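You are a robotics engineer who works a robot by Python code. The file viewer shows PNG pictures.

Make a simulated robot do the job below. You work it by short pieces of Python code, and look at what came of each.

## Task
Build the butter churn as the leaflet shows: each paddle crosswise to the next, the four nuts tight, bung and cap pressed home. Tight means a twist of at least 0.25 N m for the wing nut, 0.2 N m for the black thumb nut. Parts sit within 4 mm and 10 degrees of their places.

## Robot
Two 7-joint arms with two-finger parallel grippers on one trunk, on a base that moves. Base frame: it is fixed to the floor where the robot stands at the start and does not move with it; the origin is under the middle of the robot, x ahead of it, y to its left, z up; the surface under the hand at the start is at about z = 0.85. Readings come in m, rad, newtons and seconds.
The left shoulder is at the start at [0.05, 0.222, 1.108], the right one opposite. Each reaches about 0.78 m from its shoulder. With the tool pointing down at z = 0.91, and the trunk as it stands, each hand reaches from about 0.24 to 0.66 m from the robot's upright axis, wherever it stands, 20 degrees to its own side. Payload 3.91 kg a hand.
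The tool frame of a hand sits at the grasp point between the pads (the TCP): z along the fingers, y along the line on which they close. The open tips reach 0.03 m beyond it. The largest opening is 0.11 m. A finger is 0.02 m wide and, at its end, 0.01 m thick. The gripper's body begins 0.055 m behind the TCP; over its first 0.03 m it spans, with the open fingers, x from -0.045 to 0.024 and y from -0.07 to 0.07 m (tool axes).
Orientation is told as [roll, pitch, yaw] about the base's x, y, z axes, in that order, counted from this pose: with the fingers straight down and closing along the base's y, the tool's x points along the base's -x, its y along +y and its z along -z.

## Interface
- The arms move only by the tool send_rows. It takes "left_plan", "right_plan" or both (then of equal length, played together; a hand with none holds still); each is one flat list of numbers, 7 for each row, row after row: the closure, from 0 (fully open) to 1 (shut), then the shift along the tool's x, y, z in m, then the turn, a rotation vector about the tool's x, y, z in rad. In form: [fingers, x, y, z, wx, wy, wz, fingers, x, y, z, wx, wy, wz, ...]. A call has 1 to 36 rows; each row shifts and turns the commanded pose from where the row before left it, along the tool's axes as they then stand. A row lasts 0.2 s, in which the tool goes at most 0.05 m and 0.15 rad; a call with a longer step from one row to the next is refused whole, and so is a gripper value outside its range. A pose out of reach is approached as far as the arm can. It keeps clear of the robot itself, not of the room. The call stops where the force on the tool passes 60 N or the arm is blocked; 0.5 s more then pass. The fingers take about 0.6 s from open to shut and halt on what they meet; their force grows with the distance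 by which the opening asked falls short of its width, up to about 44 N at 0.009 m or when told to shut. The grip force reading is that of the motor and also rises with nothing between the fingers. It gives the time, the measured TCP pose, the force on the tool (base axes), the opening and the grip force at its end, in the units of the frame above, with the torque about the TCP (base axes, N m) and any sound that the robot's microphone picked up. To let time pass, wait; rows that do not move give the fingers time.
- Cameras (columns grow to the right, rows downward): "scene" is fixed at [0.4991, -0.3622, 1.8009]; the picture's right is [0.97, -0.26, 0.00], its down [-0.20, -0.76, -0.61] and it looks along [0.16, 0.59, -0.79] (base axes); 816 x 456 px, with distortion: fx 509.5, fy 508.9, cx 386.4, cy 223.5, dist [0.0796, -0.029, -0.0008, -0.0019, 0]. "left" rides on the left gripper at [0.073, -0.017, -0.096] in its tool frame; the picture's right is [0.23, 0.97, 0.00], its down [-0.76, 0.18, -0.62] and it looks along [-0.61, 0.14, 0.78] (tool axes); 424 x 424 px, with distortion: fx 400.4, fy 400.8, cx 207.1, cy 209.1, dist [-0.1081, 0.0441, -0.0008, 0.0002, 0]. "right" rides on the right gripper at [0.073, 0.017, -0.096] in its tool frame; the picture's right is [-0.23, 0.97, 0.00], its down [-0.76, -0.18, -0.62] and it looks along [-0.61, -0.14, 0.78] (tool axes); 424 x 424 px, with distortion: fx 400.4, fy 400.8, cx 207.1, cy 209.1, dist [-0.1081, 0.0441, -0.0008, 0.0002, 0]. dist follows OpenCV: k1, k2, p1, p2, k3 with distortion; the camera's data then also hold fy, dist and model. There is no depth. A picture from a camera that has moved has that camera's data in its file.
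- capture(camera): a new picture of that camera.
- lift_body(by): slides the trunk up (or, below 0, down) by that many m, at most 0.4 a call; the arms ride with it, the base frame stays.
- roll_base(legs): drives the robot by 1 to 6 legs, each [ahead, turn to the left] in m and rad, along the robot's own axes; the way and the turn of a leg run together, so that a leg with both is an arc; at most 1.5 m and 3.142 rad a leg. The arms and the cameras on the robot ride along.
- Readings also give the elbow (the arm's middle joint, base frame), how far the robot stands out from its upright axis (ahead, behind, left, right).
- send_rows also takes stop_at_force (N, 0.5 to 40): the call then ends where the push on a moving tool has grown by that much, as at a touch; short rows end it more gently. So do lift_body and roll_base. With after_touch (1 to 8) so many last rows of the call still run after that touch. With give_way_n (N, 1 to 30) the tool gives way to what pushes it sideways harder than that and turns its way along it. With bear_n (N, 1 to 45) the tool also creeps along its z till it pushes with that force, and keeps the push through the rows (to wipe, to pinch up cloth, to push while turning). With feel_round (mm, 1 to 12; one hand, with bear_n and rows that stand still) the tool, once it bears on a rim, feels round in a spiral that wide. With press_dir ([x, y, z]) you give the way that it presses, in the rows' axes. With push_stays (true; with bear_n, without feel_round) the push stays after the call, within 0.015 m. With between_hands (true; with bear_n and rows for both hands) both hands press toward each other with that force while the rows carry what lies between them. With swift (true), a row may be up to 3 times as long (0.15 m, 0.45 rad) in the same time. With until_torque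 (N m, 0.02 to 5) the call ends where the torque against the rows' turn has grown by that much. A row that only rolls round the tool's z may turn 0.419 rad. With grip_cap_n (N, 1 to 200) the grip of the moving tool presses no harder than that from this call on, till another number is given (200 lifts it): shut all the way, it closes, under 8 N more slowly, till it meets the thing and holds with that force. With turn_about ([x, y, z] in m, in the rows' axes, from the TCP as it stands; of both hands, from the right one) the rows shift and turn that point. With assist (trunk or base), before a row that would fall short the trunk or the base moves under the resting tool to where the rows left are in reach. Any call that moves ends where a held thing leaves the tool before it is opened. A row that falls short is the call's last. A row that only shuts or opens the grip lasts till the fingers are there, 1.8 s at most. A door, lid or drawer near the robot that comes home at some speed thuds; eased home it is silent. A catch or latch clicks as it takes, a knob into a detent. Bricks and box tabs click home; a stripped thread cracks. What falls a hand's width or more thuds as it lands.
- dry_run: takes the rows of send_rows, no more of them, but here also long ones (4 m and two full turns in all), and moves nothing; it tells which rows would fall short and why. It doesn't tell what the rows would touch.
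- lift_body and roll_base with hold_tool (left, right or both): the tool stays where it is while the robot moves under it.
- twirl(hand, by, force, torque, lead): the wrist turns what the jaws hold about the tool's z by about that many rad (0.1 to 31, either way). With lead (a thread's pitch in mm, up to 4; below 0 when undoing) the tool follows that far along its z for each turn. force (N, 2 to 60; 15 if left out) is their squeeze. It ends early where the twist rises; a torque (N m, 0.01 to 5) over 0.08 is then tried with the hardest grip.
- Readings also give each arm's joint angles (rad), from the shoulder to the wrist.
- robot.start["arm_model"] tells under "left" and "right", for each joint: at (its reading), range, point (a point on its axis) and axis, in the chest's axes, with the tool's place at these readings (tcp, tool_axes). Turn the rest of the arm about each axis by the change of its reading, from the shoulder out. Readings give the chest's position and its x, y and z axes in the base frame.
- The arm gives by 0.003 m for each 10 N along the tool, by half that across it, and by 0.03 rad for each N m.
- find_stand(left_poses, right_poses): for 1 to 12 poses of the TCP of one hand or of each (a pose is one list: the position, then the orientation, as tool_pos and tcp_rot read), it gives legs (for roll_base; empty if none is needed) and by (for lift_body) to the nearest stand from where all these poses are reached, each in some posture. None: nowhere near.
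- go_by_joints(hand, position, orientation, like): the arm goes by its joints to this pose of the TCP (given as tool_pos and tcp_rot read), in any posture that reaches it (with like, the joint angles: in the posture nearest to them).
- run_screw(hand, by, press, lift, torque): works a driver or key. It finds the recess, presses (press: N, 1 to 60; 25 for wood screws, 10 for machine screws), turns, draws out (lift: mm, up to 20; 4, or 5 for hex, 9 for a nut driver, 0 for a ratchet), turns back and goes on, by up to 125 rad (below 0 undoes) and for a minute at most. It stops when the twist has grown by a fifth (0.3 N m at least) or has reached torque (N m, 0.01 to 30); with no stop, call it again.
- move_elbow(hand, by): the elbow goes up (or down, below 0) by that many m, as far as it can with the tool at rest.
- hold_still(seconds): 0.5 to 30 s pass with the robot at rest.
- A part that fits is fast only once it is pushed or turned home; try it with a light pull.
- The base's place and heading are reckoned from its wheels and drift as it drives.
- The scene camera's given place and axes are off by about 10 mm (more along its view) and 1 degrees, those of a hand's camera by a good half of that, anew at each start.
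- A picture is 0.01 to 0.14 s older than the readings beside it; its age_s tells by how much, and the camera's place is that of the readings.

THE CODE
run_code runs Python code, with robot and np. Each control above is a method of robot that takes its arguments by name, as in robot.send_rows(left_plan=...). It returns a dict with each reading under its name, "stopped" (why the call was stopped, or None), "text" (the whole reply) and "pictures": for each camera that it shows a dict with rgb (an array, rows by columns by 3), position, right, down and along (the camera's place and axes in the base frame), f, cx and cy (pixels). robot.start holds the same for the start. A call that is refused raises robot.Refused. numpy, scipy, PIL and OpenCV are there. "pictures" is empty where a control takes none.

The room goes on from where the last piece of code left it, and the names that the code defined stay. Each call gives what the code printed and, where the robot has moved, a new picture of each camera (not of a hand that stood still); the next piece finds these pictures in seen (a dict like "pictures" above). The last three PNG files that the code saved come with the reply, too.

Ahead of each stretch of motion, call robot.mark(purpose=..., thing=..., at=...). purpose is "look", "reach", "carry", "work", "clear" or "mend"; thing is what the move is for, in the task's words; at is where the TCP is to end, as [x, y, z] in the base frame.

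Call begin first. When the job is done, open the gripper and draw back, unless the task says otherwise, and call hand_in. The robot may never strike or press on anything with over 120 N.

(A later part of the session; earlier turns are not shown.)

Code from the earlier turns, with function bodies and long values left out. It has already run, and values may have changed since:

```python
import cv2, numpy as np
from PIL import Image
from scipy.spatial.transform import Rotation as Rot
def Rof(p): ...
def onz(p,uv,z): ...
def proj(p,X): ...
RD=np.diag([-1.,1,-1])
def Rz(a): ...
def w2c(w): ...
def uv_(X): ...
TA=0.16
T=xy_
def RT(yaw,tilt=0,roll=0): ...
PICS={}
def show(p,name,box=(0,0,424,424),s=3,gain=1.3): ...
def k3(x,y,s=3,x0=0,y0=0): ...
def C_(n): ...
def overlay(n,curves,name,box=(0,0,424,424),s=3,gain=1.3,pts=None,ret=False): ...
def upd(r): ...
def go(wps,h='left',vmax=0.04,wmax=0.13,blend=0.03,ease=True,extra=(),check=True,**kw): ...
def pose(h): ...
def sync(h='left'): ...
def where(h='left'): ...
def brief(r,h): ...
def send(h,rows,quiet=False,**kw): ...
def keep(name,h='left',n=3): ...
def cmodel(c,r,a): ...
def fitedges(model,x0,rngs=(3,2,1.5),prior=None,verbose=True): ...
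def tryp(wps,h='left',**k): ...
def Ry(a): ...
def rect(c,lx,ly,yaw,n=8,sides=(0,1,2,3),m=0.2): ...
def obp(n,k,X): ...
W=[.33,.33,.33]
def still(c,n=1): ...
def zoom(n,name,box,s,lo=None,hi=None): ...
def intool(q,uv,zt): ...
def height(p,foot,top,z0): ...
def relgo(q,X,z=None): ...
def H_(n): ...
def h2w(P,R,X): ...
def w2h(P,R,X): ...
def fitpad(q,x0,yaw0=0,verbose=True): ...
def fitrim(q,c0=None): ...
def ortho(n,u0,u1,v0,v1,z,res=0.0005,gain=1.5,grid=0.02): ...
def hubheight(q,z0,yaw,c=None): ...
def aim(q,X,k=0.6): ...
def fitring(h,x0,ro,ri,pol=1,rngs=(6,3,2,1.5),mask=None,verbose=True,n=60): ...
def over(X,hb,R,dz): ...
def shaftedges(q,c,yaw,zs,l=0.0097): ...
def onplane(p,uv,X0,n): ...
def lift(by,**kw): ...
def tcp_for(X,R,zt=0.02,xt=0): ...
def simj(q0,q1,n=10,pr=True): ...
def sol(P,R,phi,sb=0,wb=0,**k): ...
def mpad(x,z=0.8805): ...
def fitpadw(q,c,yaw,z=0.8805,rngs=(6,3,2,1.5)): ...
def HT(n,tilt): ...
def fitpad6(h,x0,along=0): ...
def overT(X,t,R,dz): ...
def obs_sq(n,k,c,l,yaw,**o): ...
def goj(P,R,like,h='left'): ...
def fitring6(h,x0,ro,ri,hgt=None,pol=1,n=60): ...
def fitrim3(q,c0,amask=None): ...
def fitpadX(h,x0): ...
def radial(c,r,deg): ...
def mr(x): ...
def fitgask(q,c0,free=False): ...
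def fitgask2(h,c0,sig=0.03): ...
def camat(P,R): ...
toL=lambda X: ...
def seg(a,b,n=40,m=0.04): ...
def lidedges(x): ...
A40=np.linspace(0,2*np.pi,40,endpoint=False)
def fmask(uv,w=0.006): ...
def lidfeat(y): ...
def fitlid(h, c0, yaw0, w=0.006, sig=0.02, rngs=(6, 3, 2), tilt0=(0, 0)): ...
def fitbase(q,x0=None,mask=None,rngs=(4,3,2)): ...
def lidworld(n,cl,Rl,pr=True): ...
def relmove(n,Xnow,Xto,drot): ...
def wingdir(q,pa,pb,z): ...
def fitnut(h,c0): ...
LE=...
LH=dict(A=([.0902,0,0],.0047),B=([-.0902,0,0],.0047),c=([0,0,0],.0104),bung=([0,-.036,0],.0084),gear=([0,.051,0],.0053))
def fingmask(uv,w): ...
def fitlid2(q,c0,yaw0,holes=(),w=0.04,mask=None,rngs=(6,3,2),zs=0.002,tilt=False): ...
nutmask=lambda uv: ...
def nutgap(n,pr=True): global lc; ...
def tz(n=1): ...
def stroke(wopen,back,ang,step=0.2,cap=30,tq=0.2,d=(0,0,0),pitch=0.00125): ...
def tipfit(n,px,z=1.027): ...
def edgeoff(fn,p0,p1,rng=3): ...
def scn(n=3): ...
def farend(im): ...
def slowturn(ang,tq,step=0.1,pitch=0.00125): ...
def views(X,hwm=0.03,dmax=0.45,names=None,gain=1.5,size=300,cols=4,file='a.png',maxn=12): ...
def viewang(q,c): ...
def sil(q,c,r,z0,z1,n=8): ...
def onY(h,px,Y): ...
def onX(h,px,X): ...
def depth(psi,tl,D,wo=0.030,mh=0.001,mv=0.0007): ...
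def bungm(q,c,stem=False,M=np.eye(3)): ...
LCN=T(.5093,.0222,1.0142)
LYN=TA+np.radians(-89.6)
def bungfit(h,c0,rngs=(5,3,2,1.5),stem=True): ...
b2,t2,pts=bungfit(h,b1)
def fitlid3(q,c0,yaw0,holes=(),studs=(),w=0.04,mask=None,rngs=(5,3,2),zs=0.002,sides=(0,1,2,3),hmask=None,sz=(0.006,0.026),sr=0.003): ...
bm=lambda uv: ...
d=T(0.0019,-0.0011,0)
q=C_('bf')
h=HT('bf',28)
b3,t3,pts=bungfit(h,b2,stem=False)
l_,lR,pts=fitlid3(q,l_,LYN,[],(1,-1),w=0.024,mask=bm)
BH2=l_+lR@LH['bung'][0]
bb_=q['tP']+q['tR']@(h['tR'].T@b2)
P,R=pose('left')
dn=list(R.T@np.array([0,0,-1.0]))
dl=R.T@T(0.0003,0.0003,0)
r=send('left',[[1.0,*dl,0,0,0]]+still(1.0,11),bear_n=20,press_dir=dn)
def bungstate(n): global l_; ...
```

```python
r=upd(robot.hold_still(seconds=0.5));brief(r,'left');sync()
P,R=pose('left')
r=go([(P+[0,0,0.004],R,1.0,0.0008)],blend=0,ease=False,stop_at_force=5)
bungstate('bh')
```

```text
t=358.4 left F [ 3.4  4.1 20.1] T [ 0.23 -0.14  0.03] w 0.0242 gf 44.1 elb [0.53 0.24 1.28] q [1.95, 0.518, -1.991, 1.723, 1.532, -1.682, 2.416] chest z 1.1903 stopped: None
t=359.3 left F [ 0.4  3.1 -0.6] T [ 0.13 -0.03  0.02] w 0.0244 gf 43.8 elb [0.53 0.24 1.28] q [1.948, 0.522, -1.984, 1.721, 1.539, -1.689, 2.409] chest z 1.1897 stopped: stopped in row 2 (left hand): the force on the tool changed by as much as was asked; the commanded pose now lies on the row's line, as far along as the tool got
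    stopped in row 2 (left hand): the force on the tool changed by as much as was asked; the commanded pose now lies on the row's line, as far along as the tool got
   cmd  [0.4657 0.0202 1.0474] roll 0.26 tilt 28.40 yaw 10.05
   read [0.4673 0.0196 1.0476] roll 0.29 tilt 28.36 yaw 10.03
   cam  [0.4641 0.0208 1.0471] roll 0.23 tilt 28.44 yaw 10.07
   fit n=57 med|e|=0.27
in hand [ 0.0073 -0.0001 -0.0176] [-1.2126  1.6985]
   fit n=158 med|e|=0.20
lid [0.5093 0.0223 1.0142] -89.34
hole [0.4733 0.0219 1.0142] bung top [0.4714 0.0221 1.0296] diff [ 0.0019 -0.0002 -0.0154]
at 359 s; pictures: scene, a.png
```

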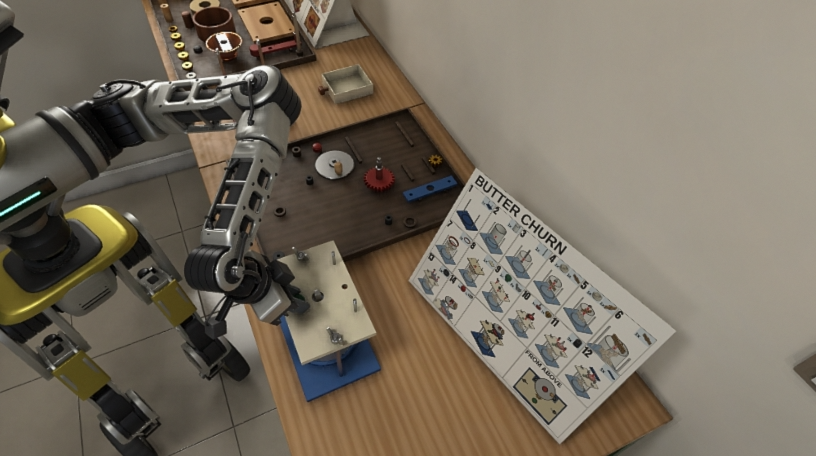

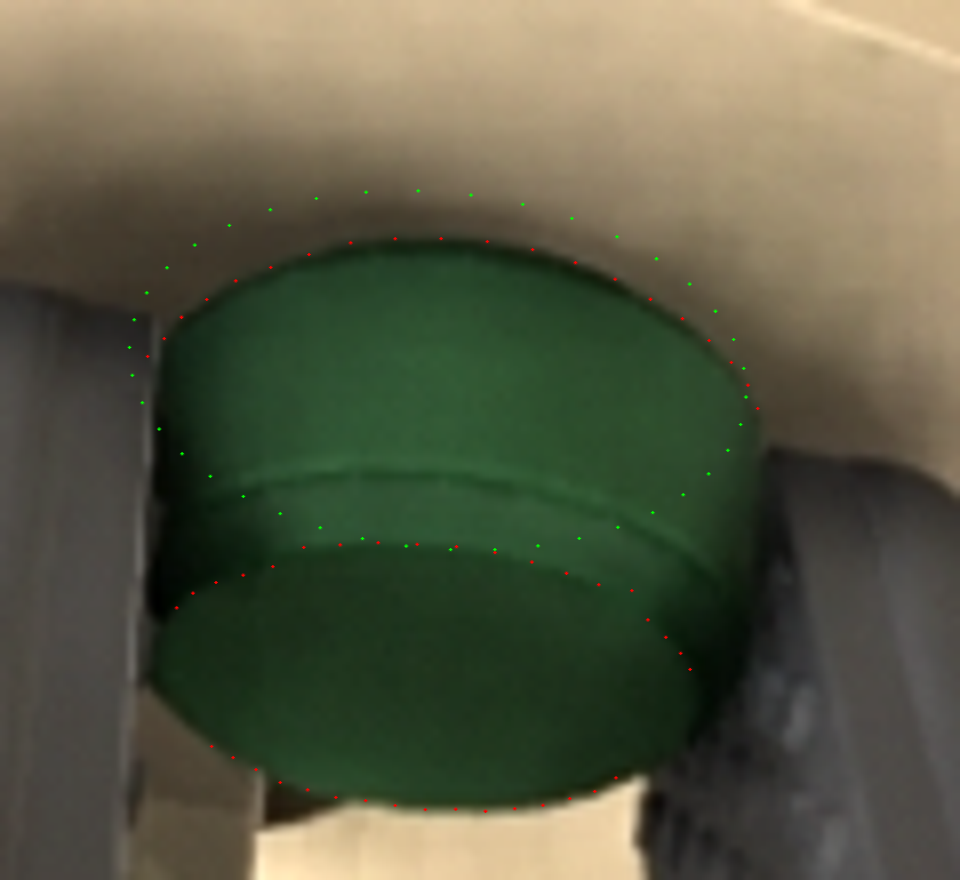

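```python
P,R=pose('left');c=w2c(0.031)
dl=R.T@(T(0.0005,0.0005,0)+[0,0,0.0045])
send('left',[[c,0,0,0,0,0,0],[c,*dl,0,0,0],[c,0,0,0,0,0,0],[1.0,0,0,0,0,0,0]])
P,R=pose('left');dn=list(R.T@np.array([0,0,-1.0]))
r=send('left',still(1.0,10),bear_n=22,press_dir=dn);where();print(r['left_mean force'])
b2=b2+[0,0,-0.004]
bungstate('bi')
```

```text
t=361.2 left F [0.7 1.4 2.2] T [-0.01 -0.04  0.02] w 0.0239 gf 43.6 elb [0.53 0.24 1.28] q [1.955, 0.532, -1.976, 1.721, 1.546, -1.691, 2.4] chest z 1.19 stopped: None
t=363.6 left F [ 3.9  3.3 20.8] T [ 0.1  -0.25  0.06] w 0.0239 gf 43.6 elb [0.53 0.24 1.28] q [1.95, 0.527, -1.976, 1.721, 1.534, -1.696, 2.409] chest z 1.192 stopped: None
   cmd  [0.4661 0.0206 1.0524] roll -0.23 tilt 28.51 yaw 10.49
   read [0.4678 0.0207 1.0525] roll -0.29 tilt 28.42 yaw 10.54
   cam  [0.4644 0.0205 1.0522] roll -0.18 tilt 28.60 yaw 10.43
[2.15, 3.19, 19.77]
   fit n=58 med|e|=0.27
in hand [ 0.0065  0.     -0.022 ] [-0.4848  1.9621]
   fit n=151 med|e|=0.15
lid [0.5089 0.0221 1.015 ] -89.61
hole [0.4729 0.0219 1.015 ] bung top [0.4711 0.0217 1.0303] diff [ 0.0018  0.0002 -0.0153]
at 364 s; pictures: scene, left, a.png
```

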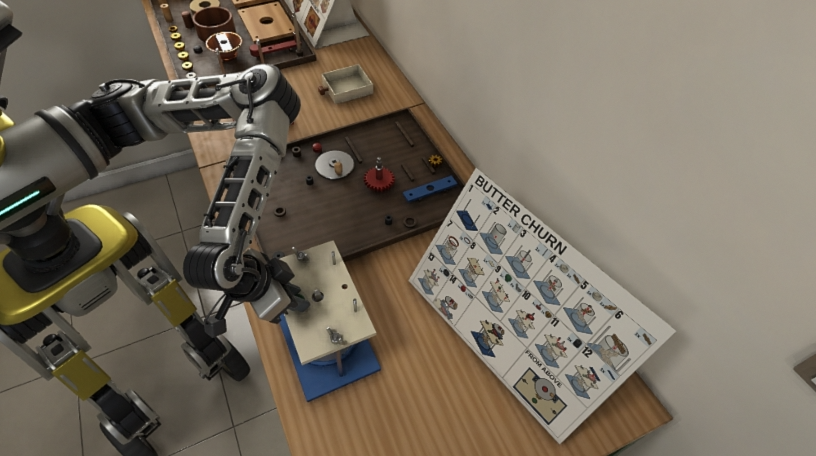

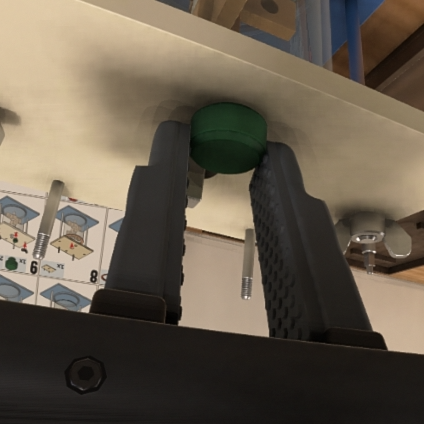

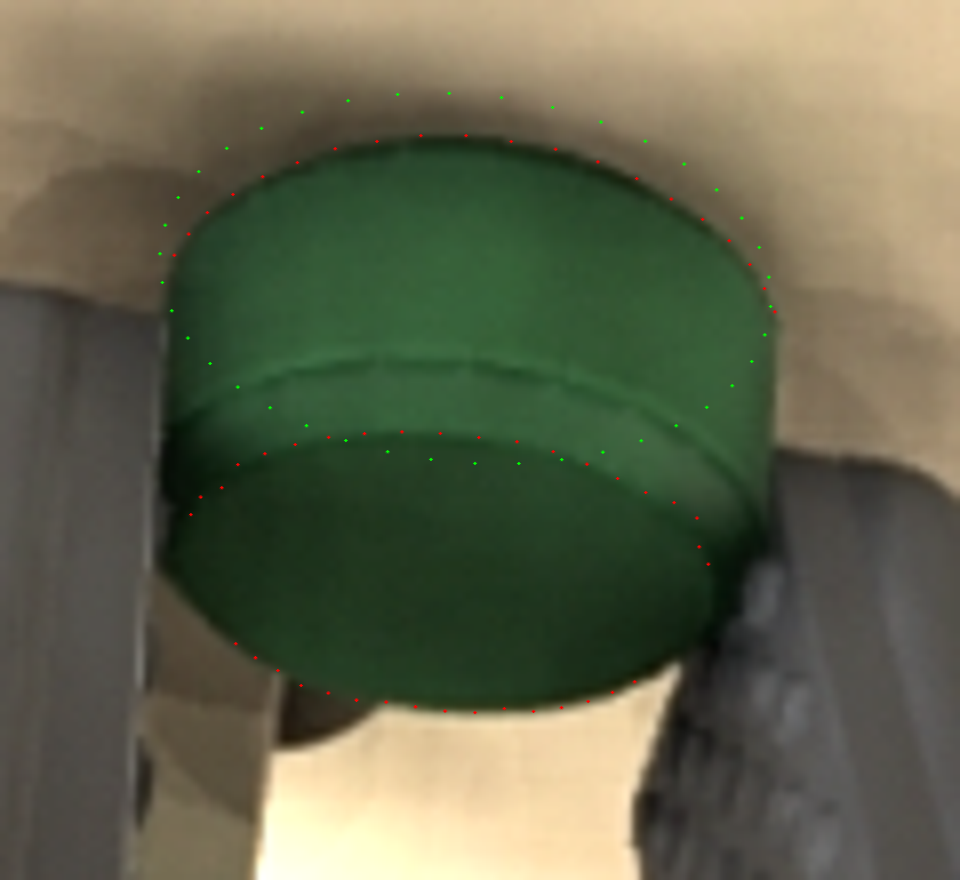

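```python
P,R=pose('left');up=list(R.T@np.array([0,0,1.0]))
r=send('left',still(1.0,6),bear_n=5,press_dir=up);where();print(r['left_mean force'])
bungstate('bj')
```

```text
t=364.9 left F [-0.1  2.9 -1.5] T [0.11 0.02 0.02] w 0.0239 gf 43.9 elb [0.53 0.24 1.28] q [1.958, 0.532, -1.962, 1.716, 1.552, -1.707, 2.389] chest z 1.1898 stopped: None
   cmd  [0.4667 0.0199 1.0587] roll 0.38 tilt 27.81 yaw 10.03
   read [0.4677 0.0203 1.059 ] roll 0.40 tilt 27.79 yaw 9.97
   cam  [0.4657 0.0195 1.0584] roll 0.36 tilt 27.83 yaw 10.08
[0.44, 2.33, 0.97]
   fit n=58 med|e|=0.18
in hand [ 0.0075  0.0002 -0.0226] [-0.033   1.8559]
   fit n=146 med|e|=0.12
lid [0.5093 0.0213 1.0153] -89.5
hole [0.4733 0.021  1.0153] bung top [0.473  0.0211 1.0358] diff [ 0.0003 -0.0001 -0.0205]
at 365 s; pictures: scene, left, a.png
```

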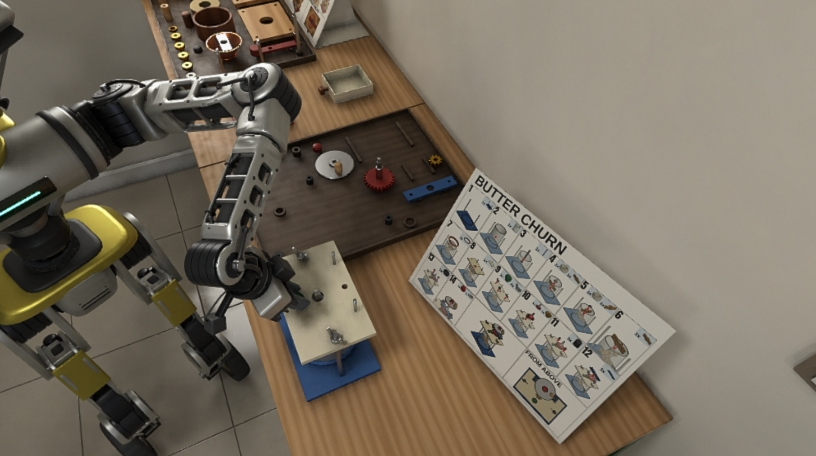

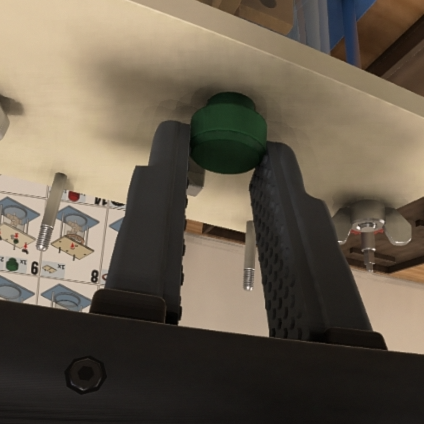

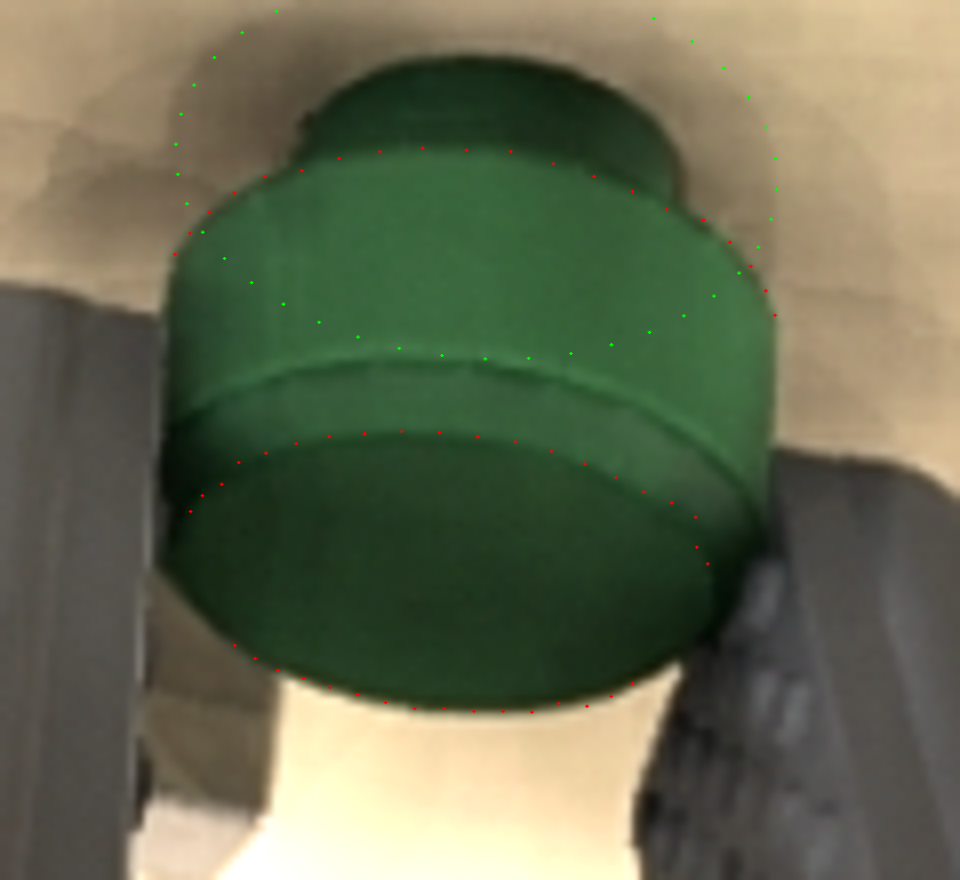

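```python
P,R=pose('left');dn=list(R.T@np.array([0,0,-1.0]))
robot.mark(purpose='mend',thing='bung',at=list(P-[0,0,0.006]))
d=T(0.0001,0.0005,0)
r=go([(P+d+[0,0,0.005],R,1.0,0.003),(P+d+[0,0,0.0005],R,1.0,0.003)],blend=0,ease=False)
r=send('left',still(1.0,12),bear_n=25,press_dir=dn);where();print(r['left_mean force'])
bungstate('bk')
```

```text
t=366.1 left F [-1.7  1.9  1.9] T [0.08 0.07 0.01] w 0.0237 gf 44.4 elb [0.53 0.24 1.28] q [1.958, 0.538, -1.96, 1.716, 1.55, -1.707, 2.386] chest z 1.1898 stopped: None
    heard: pop
   cmd  [0.4668 0.0204 1.0592] roll 0.38 tilt 27.81 yaw 10.03
   read [0.4674 0.0199 1.0588] roll 0.23 tilt 27.79 yaw 10.08
   cam  [0.4658 0.0196 1.0583] roll 0.24 tilt 27.80 yaw 10.05
t=368.7 left F [ 0.6  4.2 24. ] T [ 0.21 -0.22  0.05] w 0.0236 gf 43.5 elb [0.53 0.24 1.28] q [1.939, 0.531, -1.963, 1.719, 1.525, -1.703, 2.405] chest z 1.1904 stopped: None
    heard: snap
   cmd  [0.4656 0.0199 1.0518] roll -0.22 tilt 28.55 yaw 10.42
   read [0.4666 0.02   1.0514] roll -0.23 tilt 28.53 yaw 10.37
   cam  [0.4645 0.0198 1.0522] roll -0.21 tilt 28.56 yaw 10.46
[-0.84, 2.83, 20.04]
   fit n=52 med|e|=0.25
in hand [ 0.005  -0.0006 -0.021 ] [-1.911   2.5569]
   fit n=155 med|e|=0.12
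lid [0.5087 0.0213 1.0151] -89.51
hole [0.4727 0.021  1.0151] bung top [0.4697 0.0201 1.0313] diff [ 0.003   0.0009 -0.0163]
at 369 s; pictures: scene, left, a.png
```

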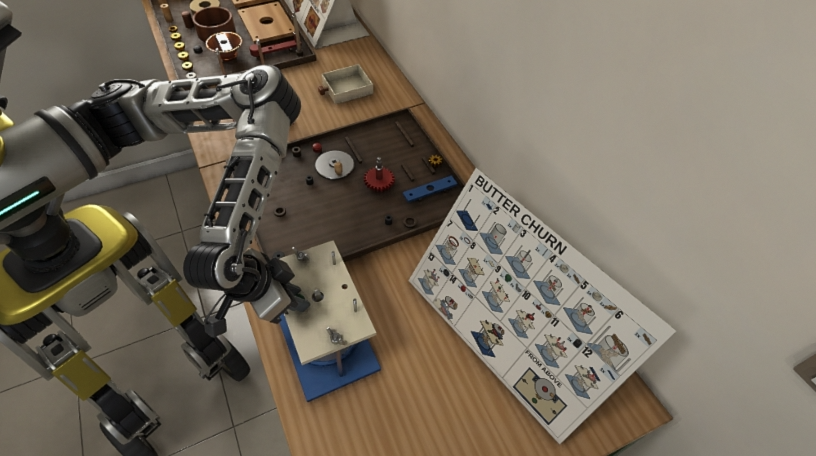

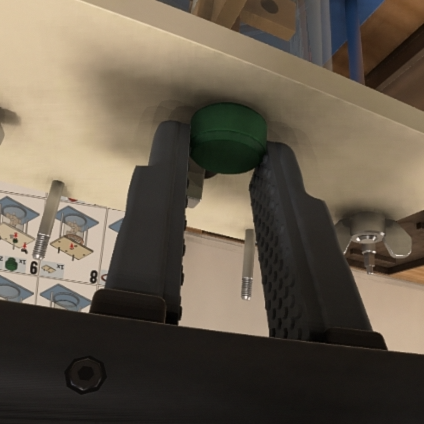

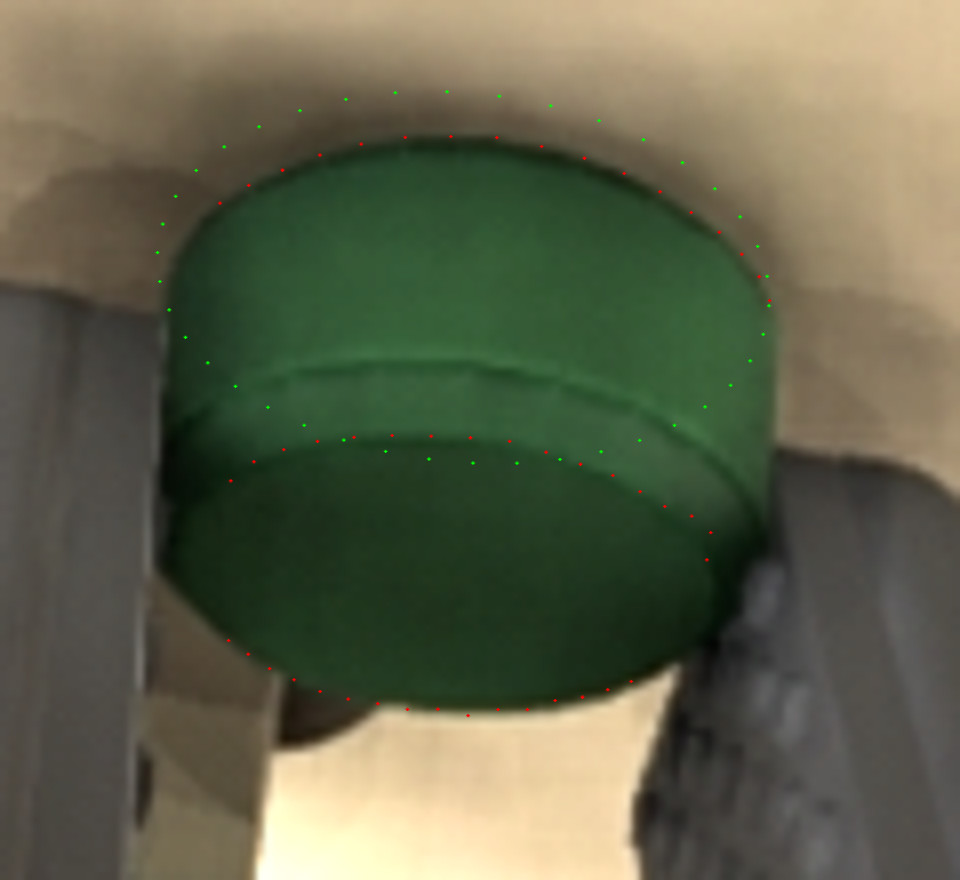

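```python
robot.mark(purpose='work',thing='bung',at=list(pose('left')[0]))
P,R=pose('left')
r=go([(P+[0,0,0.004],R,1.0,0.0008)],blend=0,ease=False,stop_at_force=5)
P,R=pose('left');dl=R.T@np.array([0,0,0.0005])
r=send('left',[[1.0,*dl,0,0,0]]*2+still(1.0,3));where();print(r['left_mean force'])
bungstate('bl')
```

```text
t=369.6 left F [-2.1  1.4  2.8] T [ 0.04 -0.02  0.01] w 0.0236 gf 44.3 elb [0.53 0.24 1.28] q [1.937, 0.532, -1.957, 1.716, 1.532, -1.71, 2.4] chest z 1.1898 stopped: stopped in row 2 (left hand): the force on the tool changed by as much as was asked; the commanded pose now lies on the row's line, as far along as the tool got
    stopped in row 2 (left hand): the force on the tool changed by as much as was asked; the commanded pose now lies on the row's line, as far along as the tool got
   cmd  [0.4665 0.0194 1.0522] roll 0.25 tilt 28.11 yaw 10.40
   read [0.467  0.0197 1.0516] roll 0.23 tilt 28.07 yaw 10.37
   cam  [0.4661 0.0191 1.0528] roll 0.28 tilt 28.15 yaw 10.44
t=370.7 left F [-0.5 -0.2 -3.2] T [-0.    0.04 -0.01] w 0.0238 gf 44.1 elb [0.53 0.24 1.28] q [1.939, 0.543, -1.953, 1.728, 1.529, -1.703, 2.398] chest z 1.1906 stopped: None
   cmd  [0.4665 0.0194 1.0532] roll 0.25 tilt 28.11 yaw 10.40
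   read [0.4675 0.0211 1.0518] roll 0.00 tilt 27.73 yaw 9.97
   cam  [0.4661 0.0211 1.0523] roll -0.02 tilt 27.90 yaw 9.98
[-1.38, -0.07, -2.67]
   fit n=56 med|e|=0.22
in hand [ 0.0062 -0.0001 -0.0218] [-0.8686  2.3329]
   fit n=148 med|e|=0.11
lid [0.5096 0.0225 1.0152] -89.57
hole [0.4736 0.0223 1.0152] bung top [0.4722 0.022  1.0306] diff [ 0.0013  0.0002 -0.0153]
at 371 s; pictures: scene, a.png
```

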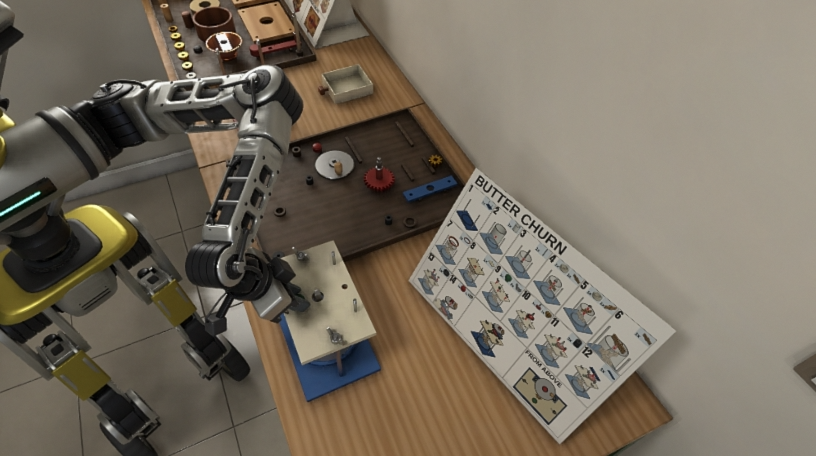

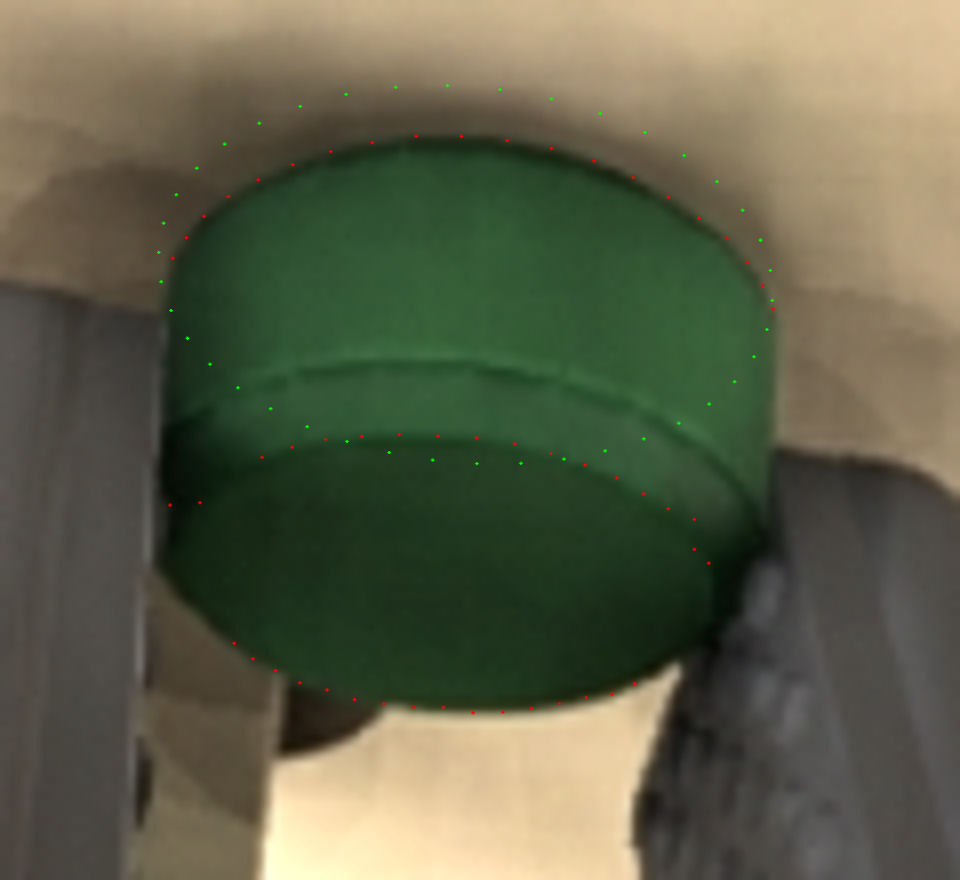

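```python
PI=T(.9288,.3614,.8787)
ims=[ortho(n,.904,.954,.336,.386,.8787,res=0.0001,gain=2.0,grid=0.01) for n in ('n1a','n1b')]
Image.fromarray(np.hstack([i[:500,:500] for i in ims])).save('a.png')
GE=T(.7717,.3609,.88)
inf=views(GE,0.065,0.45,size=420,cols=3,maxn=9,file='b.png',gain=1.4)
show(PICS['n1b'],'c.png',(175,245,280,335),9,2.2)
```

```text
[('ld', -108, 33, 1.654, np.float64(0.203)), ('p3_0', 277, 25, 1.927, np.float64(0.238)), ('la', 26, 199, 2.917, np.float64(0.358)), ('sh0', -62, 115, 2.958, np.float64(0.363)), ('s1', 108, 92, 3.281, np.float64(0.401))]
at 371 s; pictures: a.png, b.png, c.png
```

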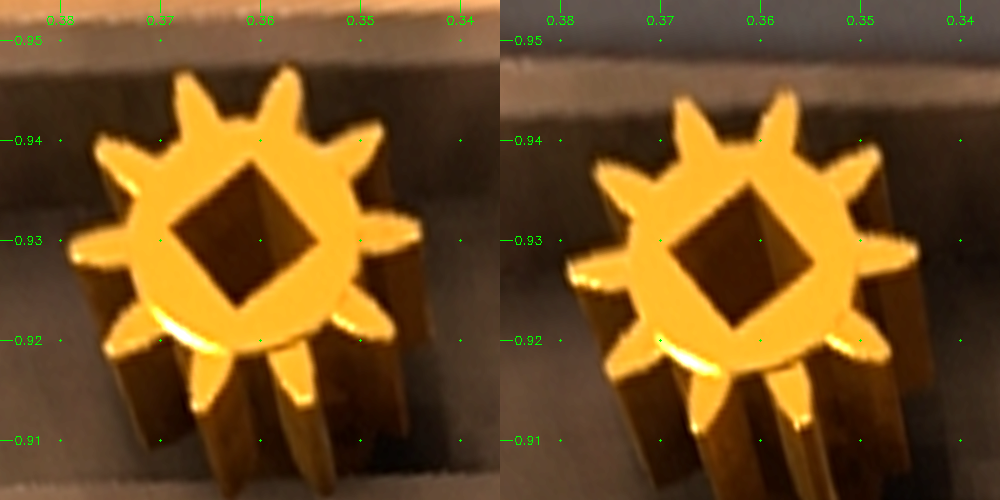

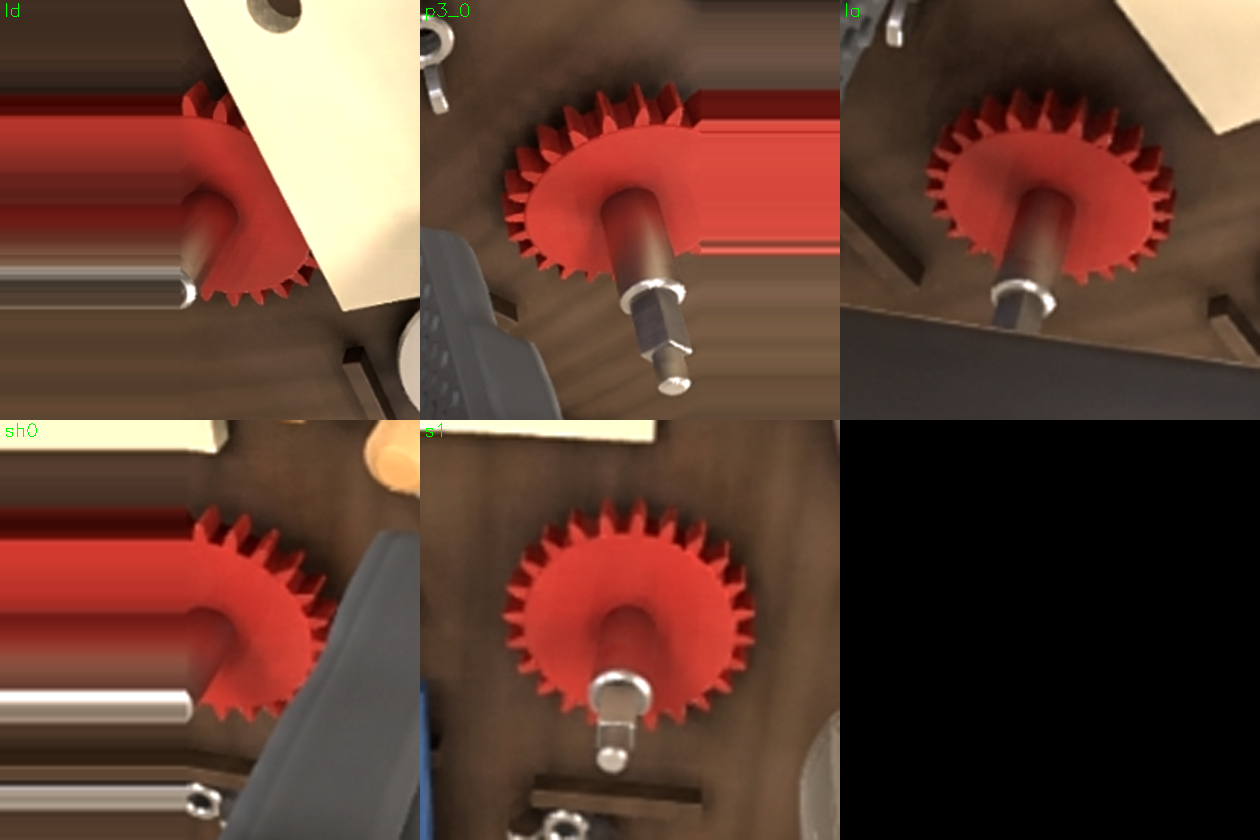

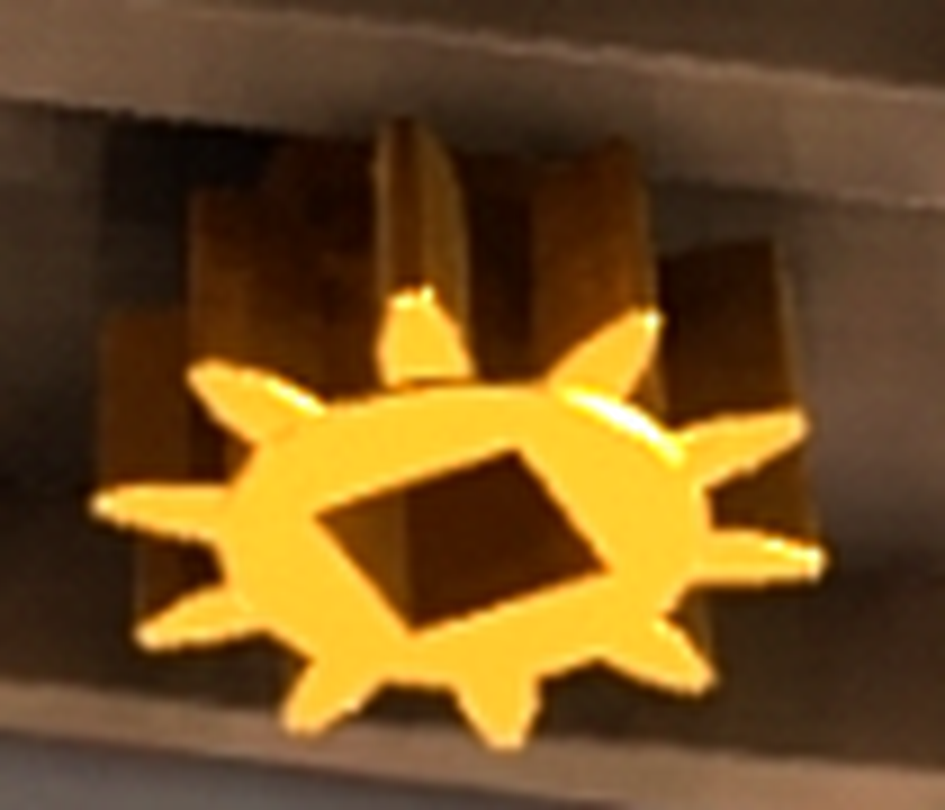

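```python
def corner_tcp(c,psi,tl,zc,D):
    R=RT(psi,tl);M=R@RD.T;Xd=T(np.cos(np.radians(psi)),np.sin(np.radians(psi)),0)
    return np.array([c[0],c[1],zc])-Xd*D-M@[-.0095,0,-.0305],R
for tl in (20,22,24,26):
    Pp,Rp=corner_tcp(PI,21,tl,.868,.0075);print(tl,uv_(Pp),np.linalg.norm(Pp-Rp[:,2]*.19-T(.299,.4075,1.19)))
Pp,Rp=corner_tcp(PI,21,23,.868,.0075);P,R=pose('left');c=w2c(0.046)
wps=[(P+[0,0,0.045],R,w2c(0.036)),(T(.50,.17,1.095),RT(12,27),c),(T(.62,.27,1.055),RT(15,26),c),(Pp+T(-0.04,-0.01,0.10),Rp,c),(Pp+[0,0,0.016],Rp,c,0.02)]
if tryp(wps+[(Pp,Rp,c)]):
    robot.mark(purpose='clear',thing='bung',at=list(P+[0,0,0.045]))
    r=send('left',[[w2c(0.036),0,0,0.0008,0,0,0],[w2c(0.036),0,0,0,0,0,0]],quiet=True)
    robot.mark(purpose='reach',thing='pinion',at=list(Pp))
    r=go(wps)
    keep('pa');show(PICS['pa'],'a.png',s=2.5,gain=1.3)
    show(robot.capture(camera='scene')['pictures']['scene'],'b.png',(250,220,400,400),6,1.0)
```

```text
20 [0.9204 0.3582 0.8999] 0.5763068487154451
22 [0.9194 0.3578 0.8998] 0.5704981774711257
24 [0.9183 0.3574 0.8997] 0.5648640212464686
26 [0.9173 0.357  0.8996] 0.5594166188129259
22 every row is in reach
t=376.4 left F [0.1 0.6 0.3] T [ 0.    0.03 -0.01] w 0.0459 gf 0.0 elb [0.6  0.43 1.18] q [1.508, 1.243, -2.066, 0.635, 1.684, -0.976, 0.944] chest z 1.1924 stopped: None
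   cmd  [0.9188 0.3576 0.9158] roll 0.00 tilt 23.00 yaw 21.00
   read [0.9234 0.3532 0.9146] roll -0.11 tilt 22.86 yaw 20.40
   cam  [0.9218 0.3542 0.9142] roll -0.10 tilt 22.76 yaw 20.29
at 376 s; pictures: scene, left, a.png, b.png
```

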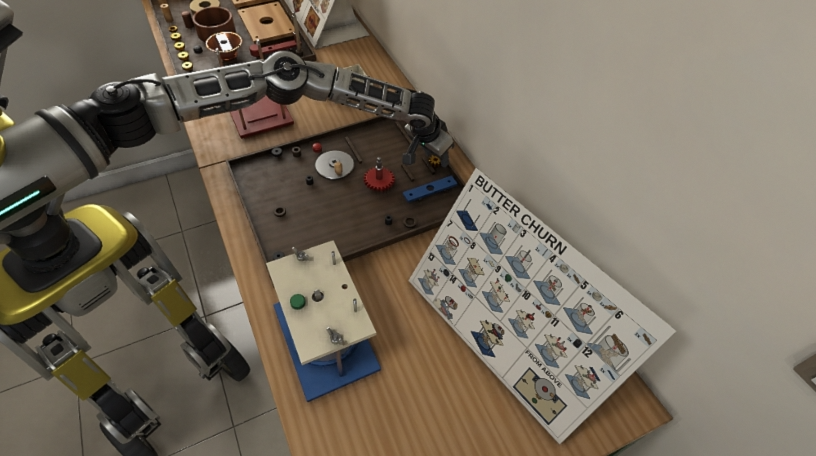

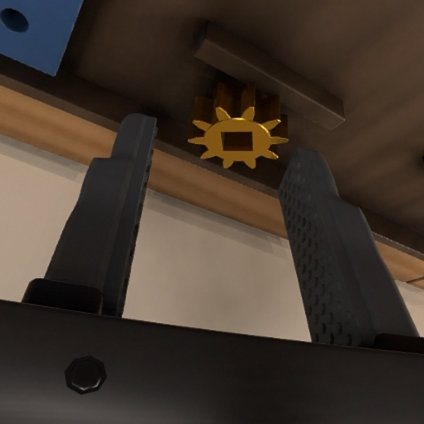

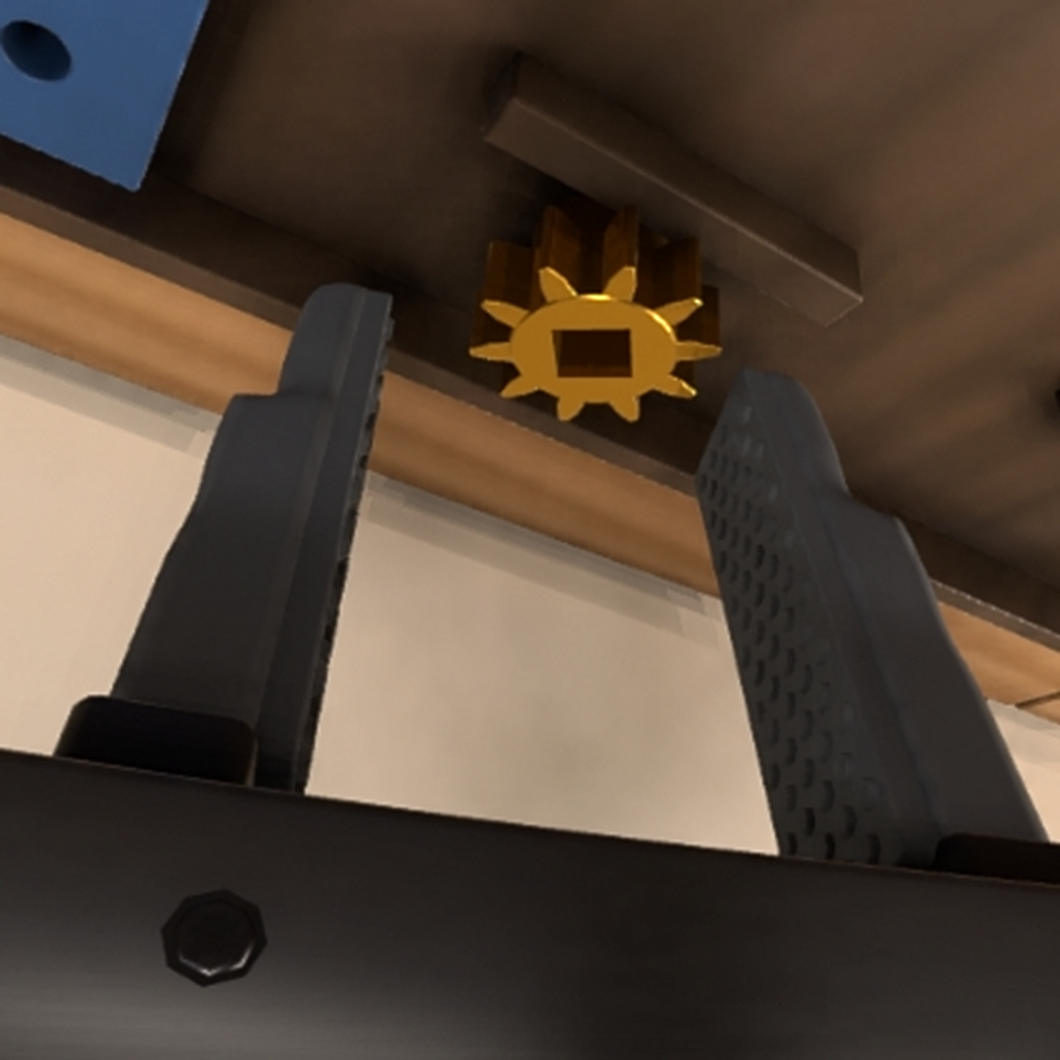

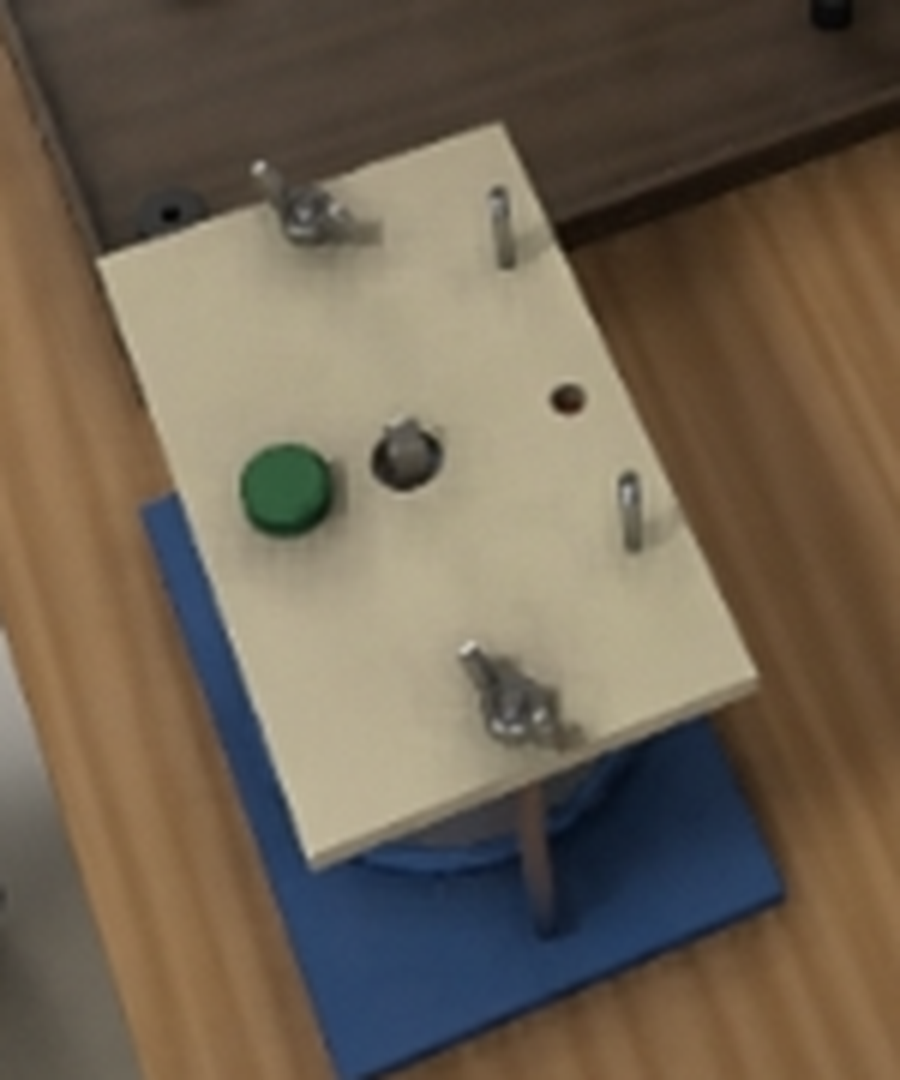

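```python
sync();q=C_('pa')
def pinm(p,c,ys,yt,side=0.0106,M=np.eye(3),teeth=True):
    X,Tn=rect([0,0,0],side,side,ys,n=8);L=[(p,X@M.T+c,Tn@M.T,dict(wts=W,pol=1,minG=3))]
    if teeth:
        Xs=[];Ts=[]
        for k in range(10):
            Rm=Rz(yt+k*np.pi/5)
            for a,b in (([.0135,-.00175,0],[.0168,-.0008,0]),([.0168,.0008,0],[.0135,.00175,0])):
                X,Tn=seg(a,b,3,0.1);Xs.append(X@Rm.T);Ts.append(Tn@Rm.T)
        L.append((p,np.vstack(Xs)@M.T+c+M@[0,0,-0.0003],np.vstack(Ts)@M.T,dict(wts=W,pol=-1,minG=3)))
    return L
c0=onz(q,k3(594,353,2.5),.8787)
x,pts=fitedges(lambda x:pinm(q,x[:3],x[3]*30,x[4]*30,x[5]),[*c0,(TA+np.radians(40))/30,(TA+np.radians(93.1))/30,.0106],rngs=(3,2,1.5),prior=lambda x:np.array([(x[2]-.8787)/0.0005]))
print(uv_(x[:3]),np.degrees(x[3:5]*30-TA),x[5]);PI=x[:3].copy();pys,pyt=x[3:5]*30;pside=x[5]
overlay('pa',[m[1] for m in pinm(q,PI,pys,pyt,pside)]+[cmodel(PI-[0,0,0.014],0.0176,A40)[0]],'a.png',(175,70,300,180),8,2.0)
```

```text
fit n=93 med|e|=0.17
[0.9258 0.3597 0.883 ] [39.7628 92.8223] 0.010187763669130009
at 376 s; pictures: a.png
```

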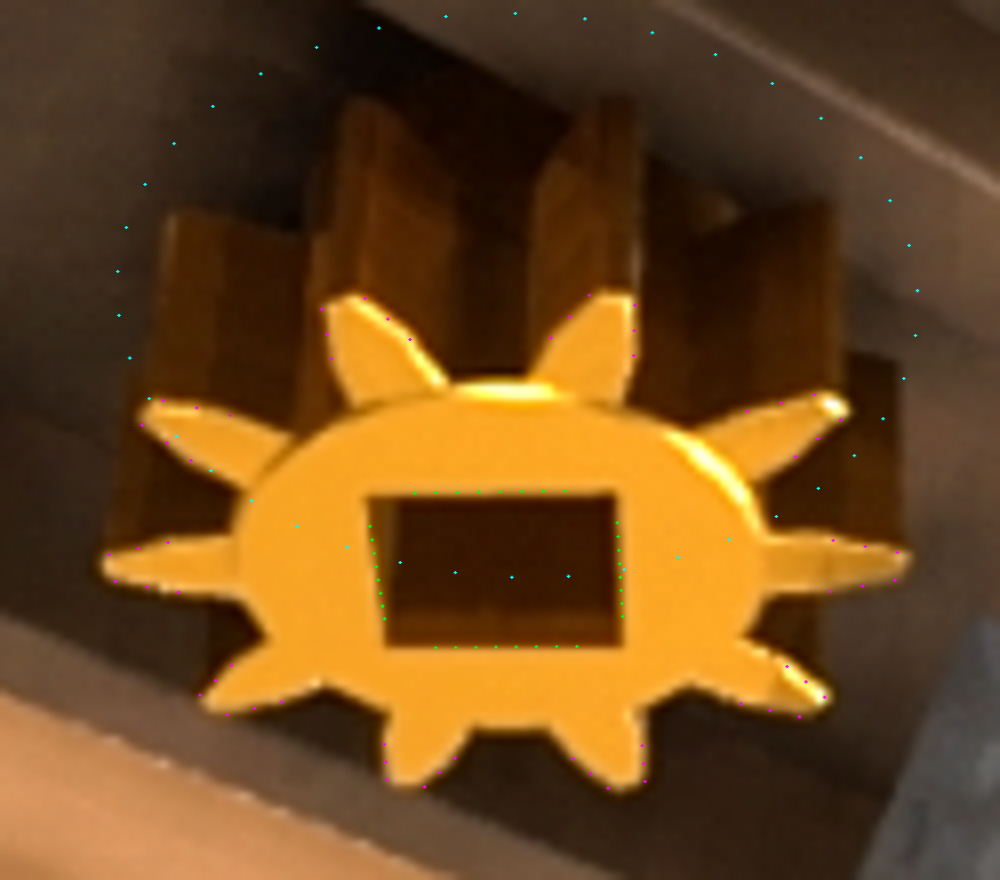

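```python
def pinm(p,c,ys,yt,side=0.0106,M=np.eye(3),teeth=True,sc=1.0):
    X,Tn=rect([0,0,0],side,side,ys,n=8);L=[(p,X@M.T+c,Tn@M.T,dict(wts=W,pol=1,minG=3))]
    if teeth:
        Xs=[];Ts=[]
        for k in range(10):
            Rm=Rz(yt+k*np.pi/5)
            for a,b in (([.0135,-.00175,0],[.0168,-.0008,0]),([.0168,.0008,0],[.0135,.00175,0])):
                X,Tn=seg(a,b,3,0.1);Xs.append(X@Rm.T*sc);Ts.append(Tn@Rm.T)
        L.append((p,np.vstack(Xs)@M.T+c+M@[0,0,-0.0003],np.vstack(Ts)@M.T,dict(wts=W,pol=-1,minG=3)))
    return L
res=[]
for n in ('pa','n1a','n1b'):
    qq=C_(n);c0={'pa':onz(qq,k3(594,353,2.5),.8785),'n1a':T(.9305,.3614,.8785),'n1b':T(.9286,.3619,.8785)}[n]
    x,pts=fitedges(lambda x:pinm(qq,np.array([x[0],x[1],.8785]),x[3]*30,x[4]*30,x[5],sc=x[2]*50),[c0[0],c0[1],1.04/50,pys/30,pyt/30,.0106],rngs=(3,2,1.5));print(n,uv_([x[0],x[1],0]),x[2]*50,np.degrees(x[3:5]*30-TA),x[5]);res.append(x)
x=res[0];PI=np.array([x[0],x[1],.8785]);PSC=x[2]*50;pside=x[5]
Pp,Rp=corner_tcp(PI,20.8,23,.8688,.0075);P,R=pose('left');Pa=P+(Pp-q['tP']);print(uv_(Pa))
r=go([(Pa+[0,0,0.012],Rp,w2c(0.045),0.003),(Pa,Rp,w2c(0.044),0.003)],blend=0,ease=False,stop_at_force=3)
keep('pb');h=HT('pb',23);q=C_('pb')
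def pinfit(h,c0,ys,dy=None,teeth=True,mask=None):
    dy=(pyt-pys) if dy is None else dy
    def m(y):
        M=Rot.from_rotvec([y[4]*30,y[5]*30,0]).as_matrix();return pinm(h,y[:3],y[3]*30,y[3]*30+dy,pside,M,teeth,PSC)
    y,pts=fitedges(m,[*c0,ys/30,0,0],rngs=(5,3,2,1.5),prior=lambda y:np.r_[y[4:]*30/0.03*0.3,(y[2]-c0[2])/0.002*0.3]);return y[:3],y[3]*30,np.degrees(y[4:]*30),pts
c0=h['tR']@q['tR'].T@(PI-q['tP']);p0,y0,t0,pts=pinfit(h,c0,pys-TA-np.radians(20.8));print(c0,p0,np.degrees(y0),t0)
overlay(h,[],'a.png',(130,80,330,240),5,1.8,pts=pts)
```

```text
fit n=92 med|e|=0.17
pa [0.9305 0.3628 0.    ] 1.052750341803889 [39.7823 92.821 ] 0.01073169267896116
   fit n=92 med|e|=0.14
n1a [0.9307 0.3617 0.    ] 1.0600401424621813 [38.6708 93.0015] 0.010674331902583854
   fit n=92 med|e|=0.16
n1b [0.9285 0.3619 0.    ] 1.04502848428064 [39.206  93.0556] 0.010589491999197733
[0.9213 0.3585 0.9008]
t=378.1 left F [ 0.2 -0.4  0.1] T [0.   0.01 0.02] w 0.0448 gf 0.0 elb [0.6  0.42 1.17] q [1.449, 1.23, -2.056, 0.611, 1.717, -0.944, 0.949] chest z 1.1924 stopped: None
   cmd  [0.9213 0.3585 0.9008] roll 0.00 tilt 23.00 yaw 20.80
   read [0.9215 0.3582 0.8998] roll -0.06 tilt 22.92 yaw 21.26
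   cam  [0.92   0.3586 0.9002] roll -0.07 tilt 22.96 yaw 21.32
   fit n=95 med|e|=0.16
[ 0.0113  0.0001 -0.0217] [ 0.0097  0.0002 -0.0211] 18.367843251676728 [-0.1721  0.0086]
at 378 s; pictures: scene, left, a.png
```

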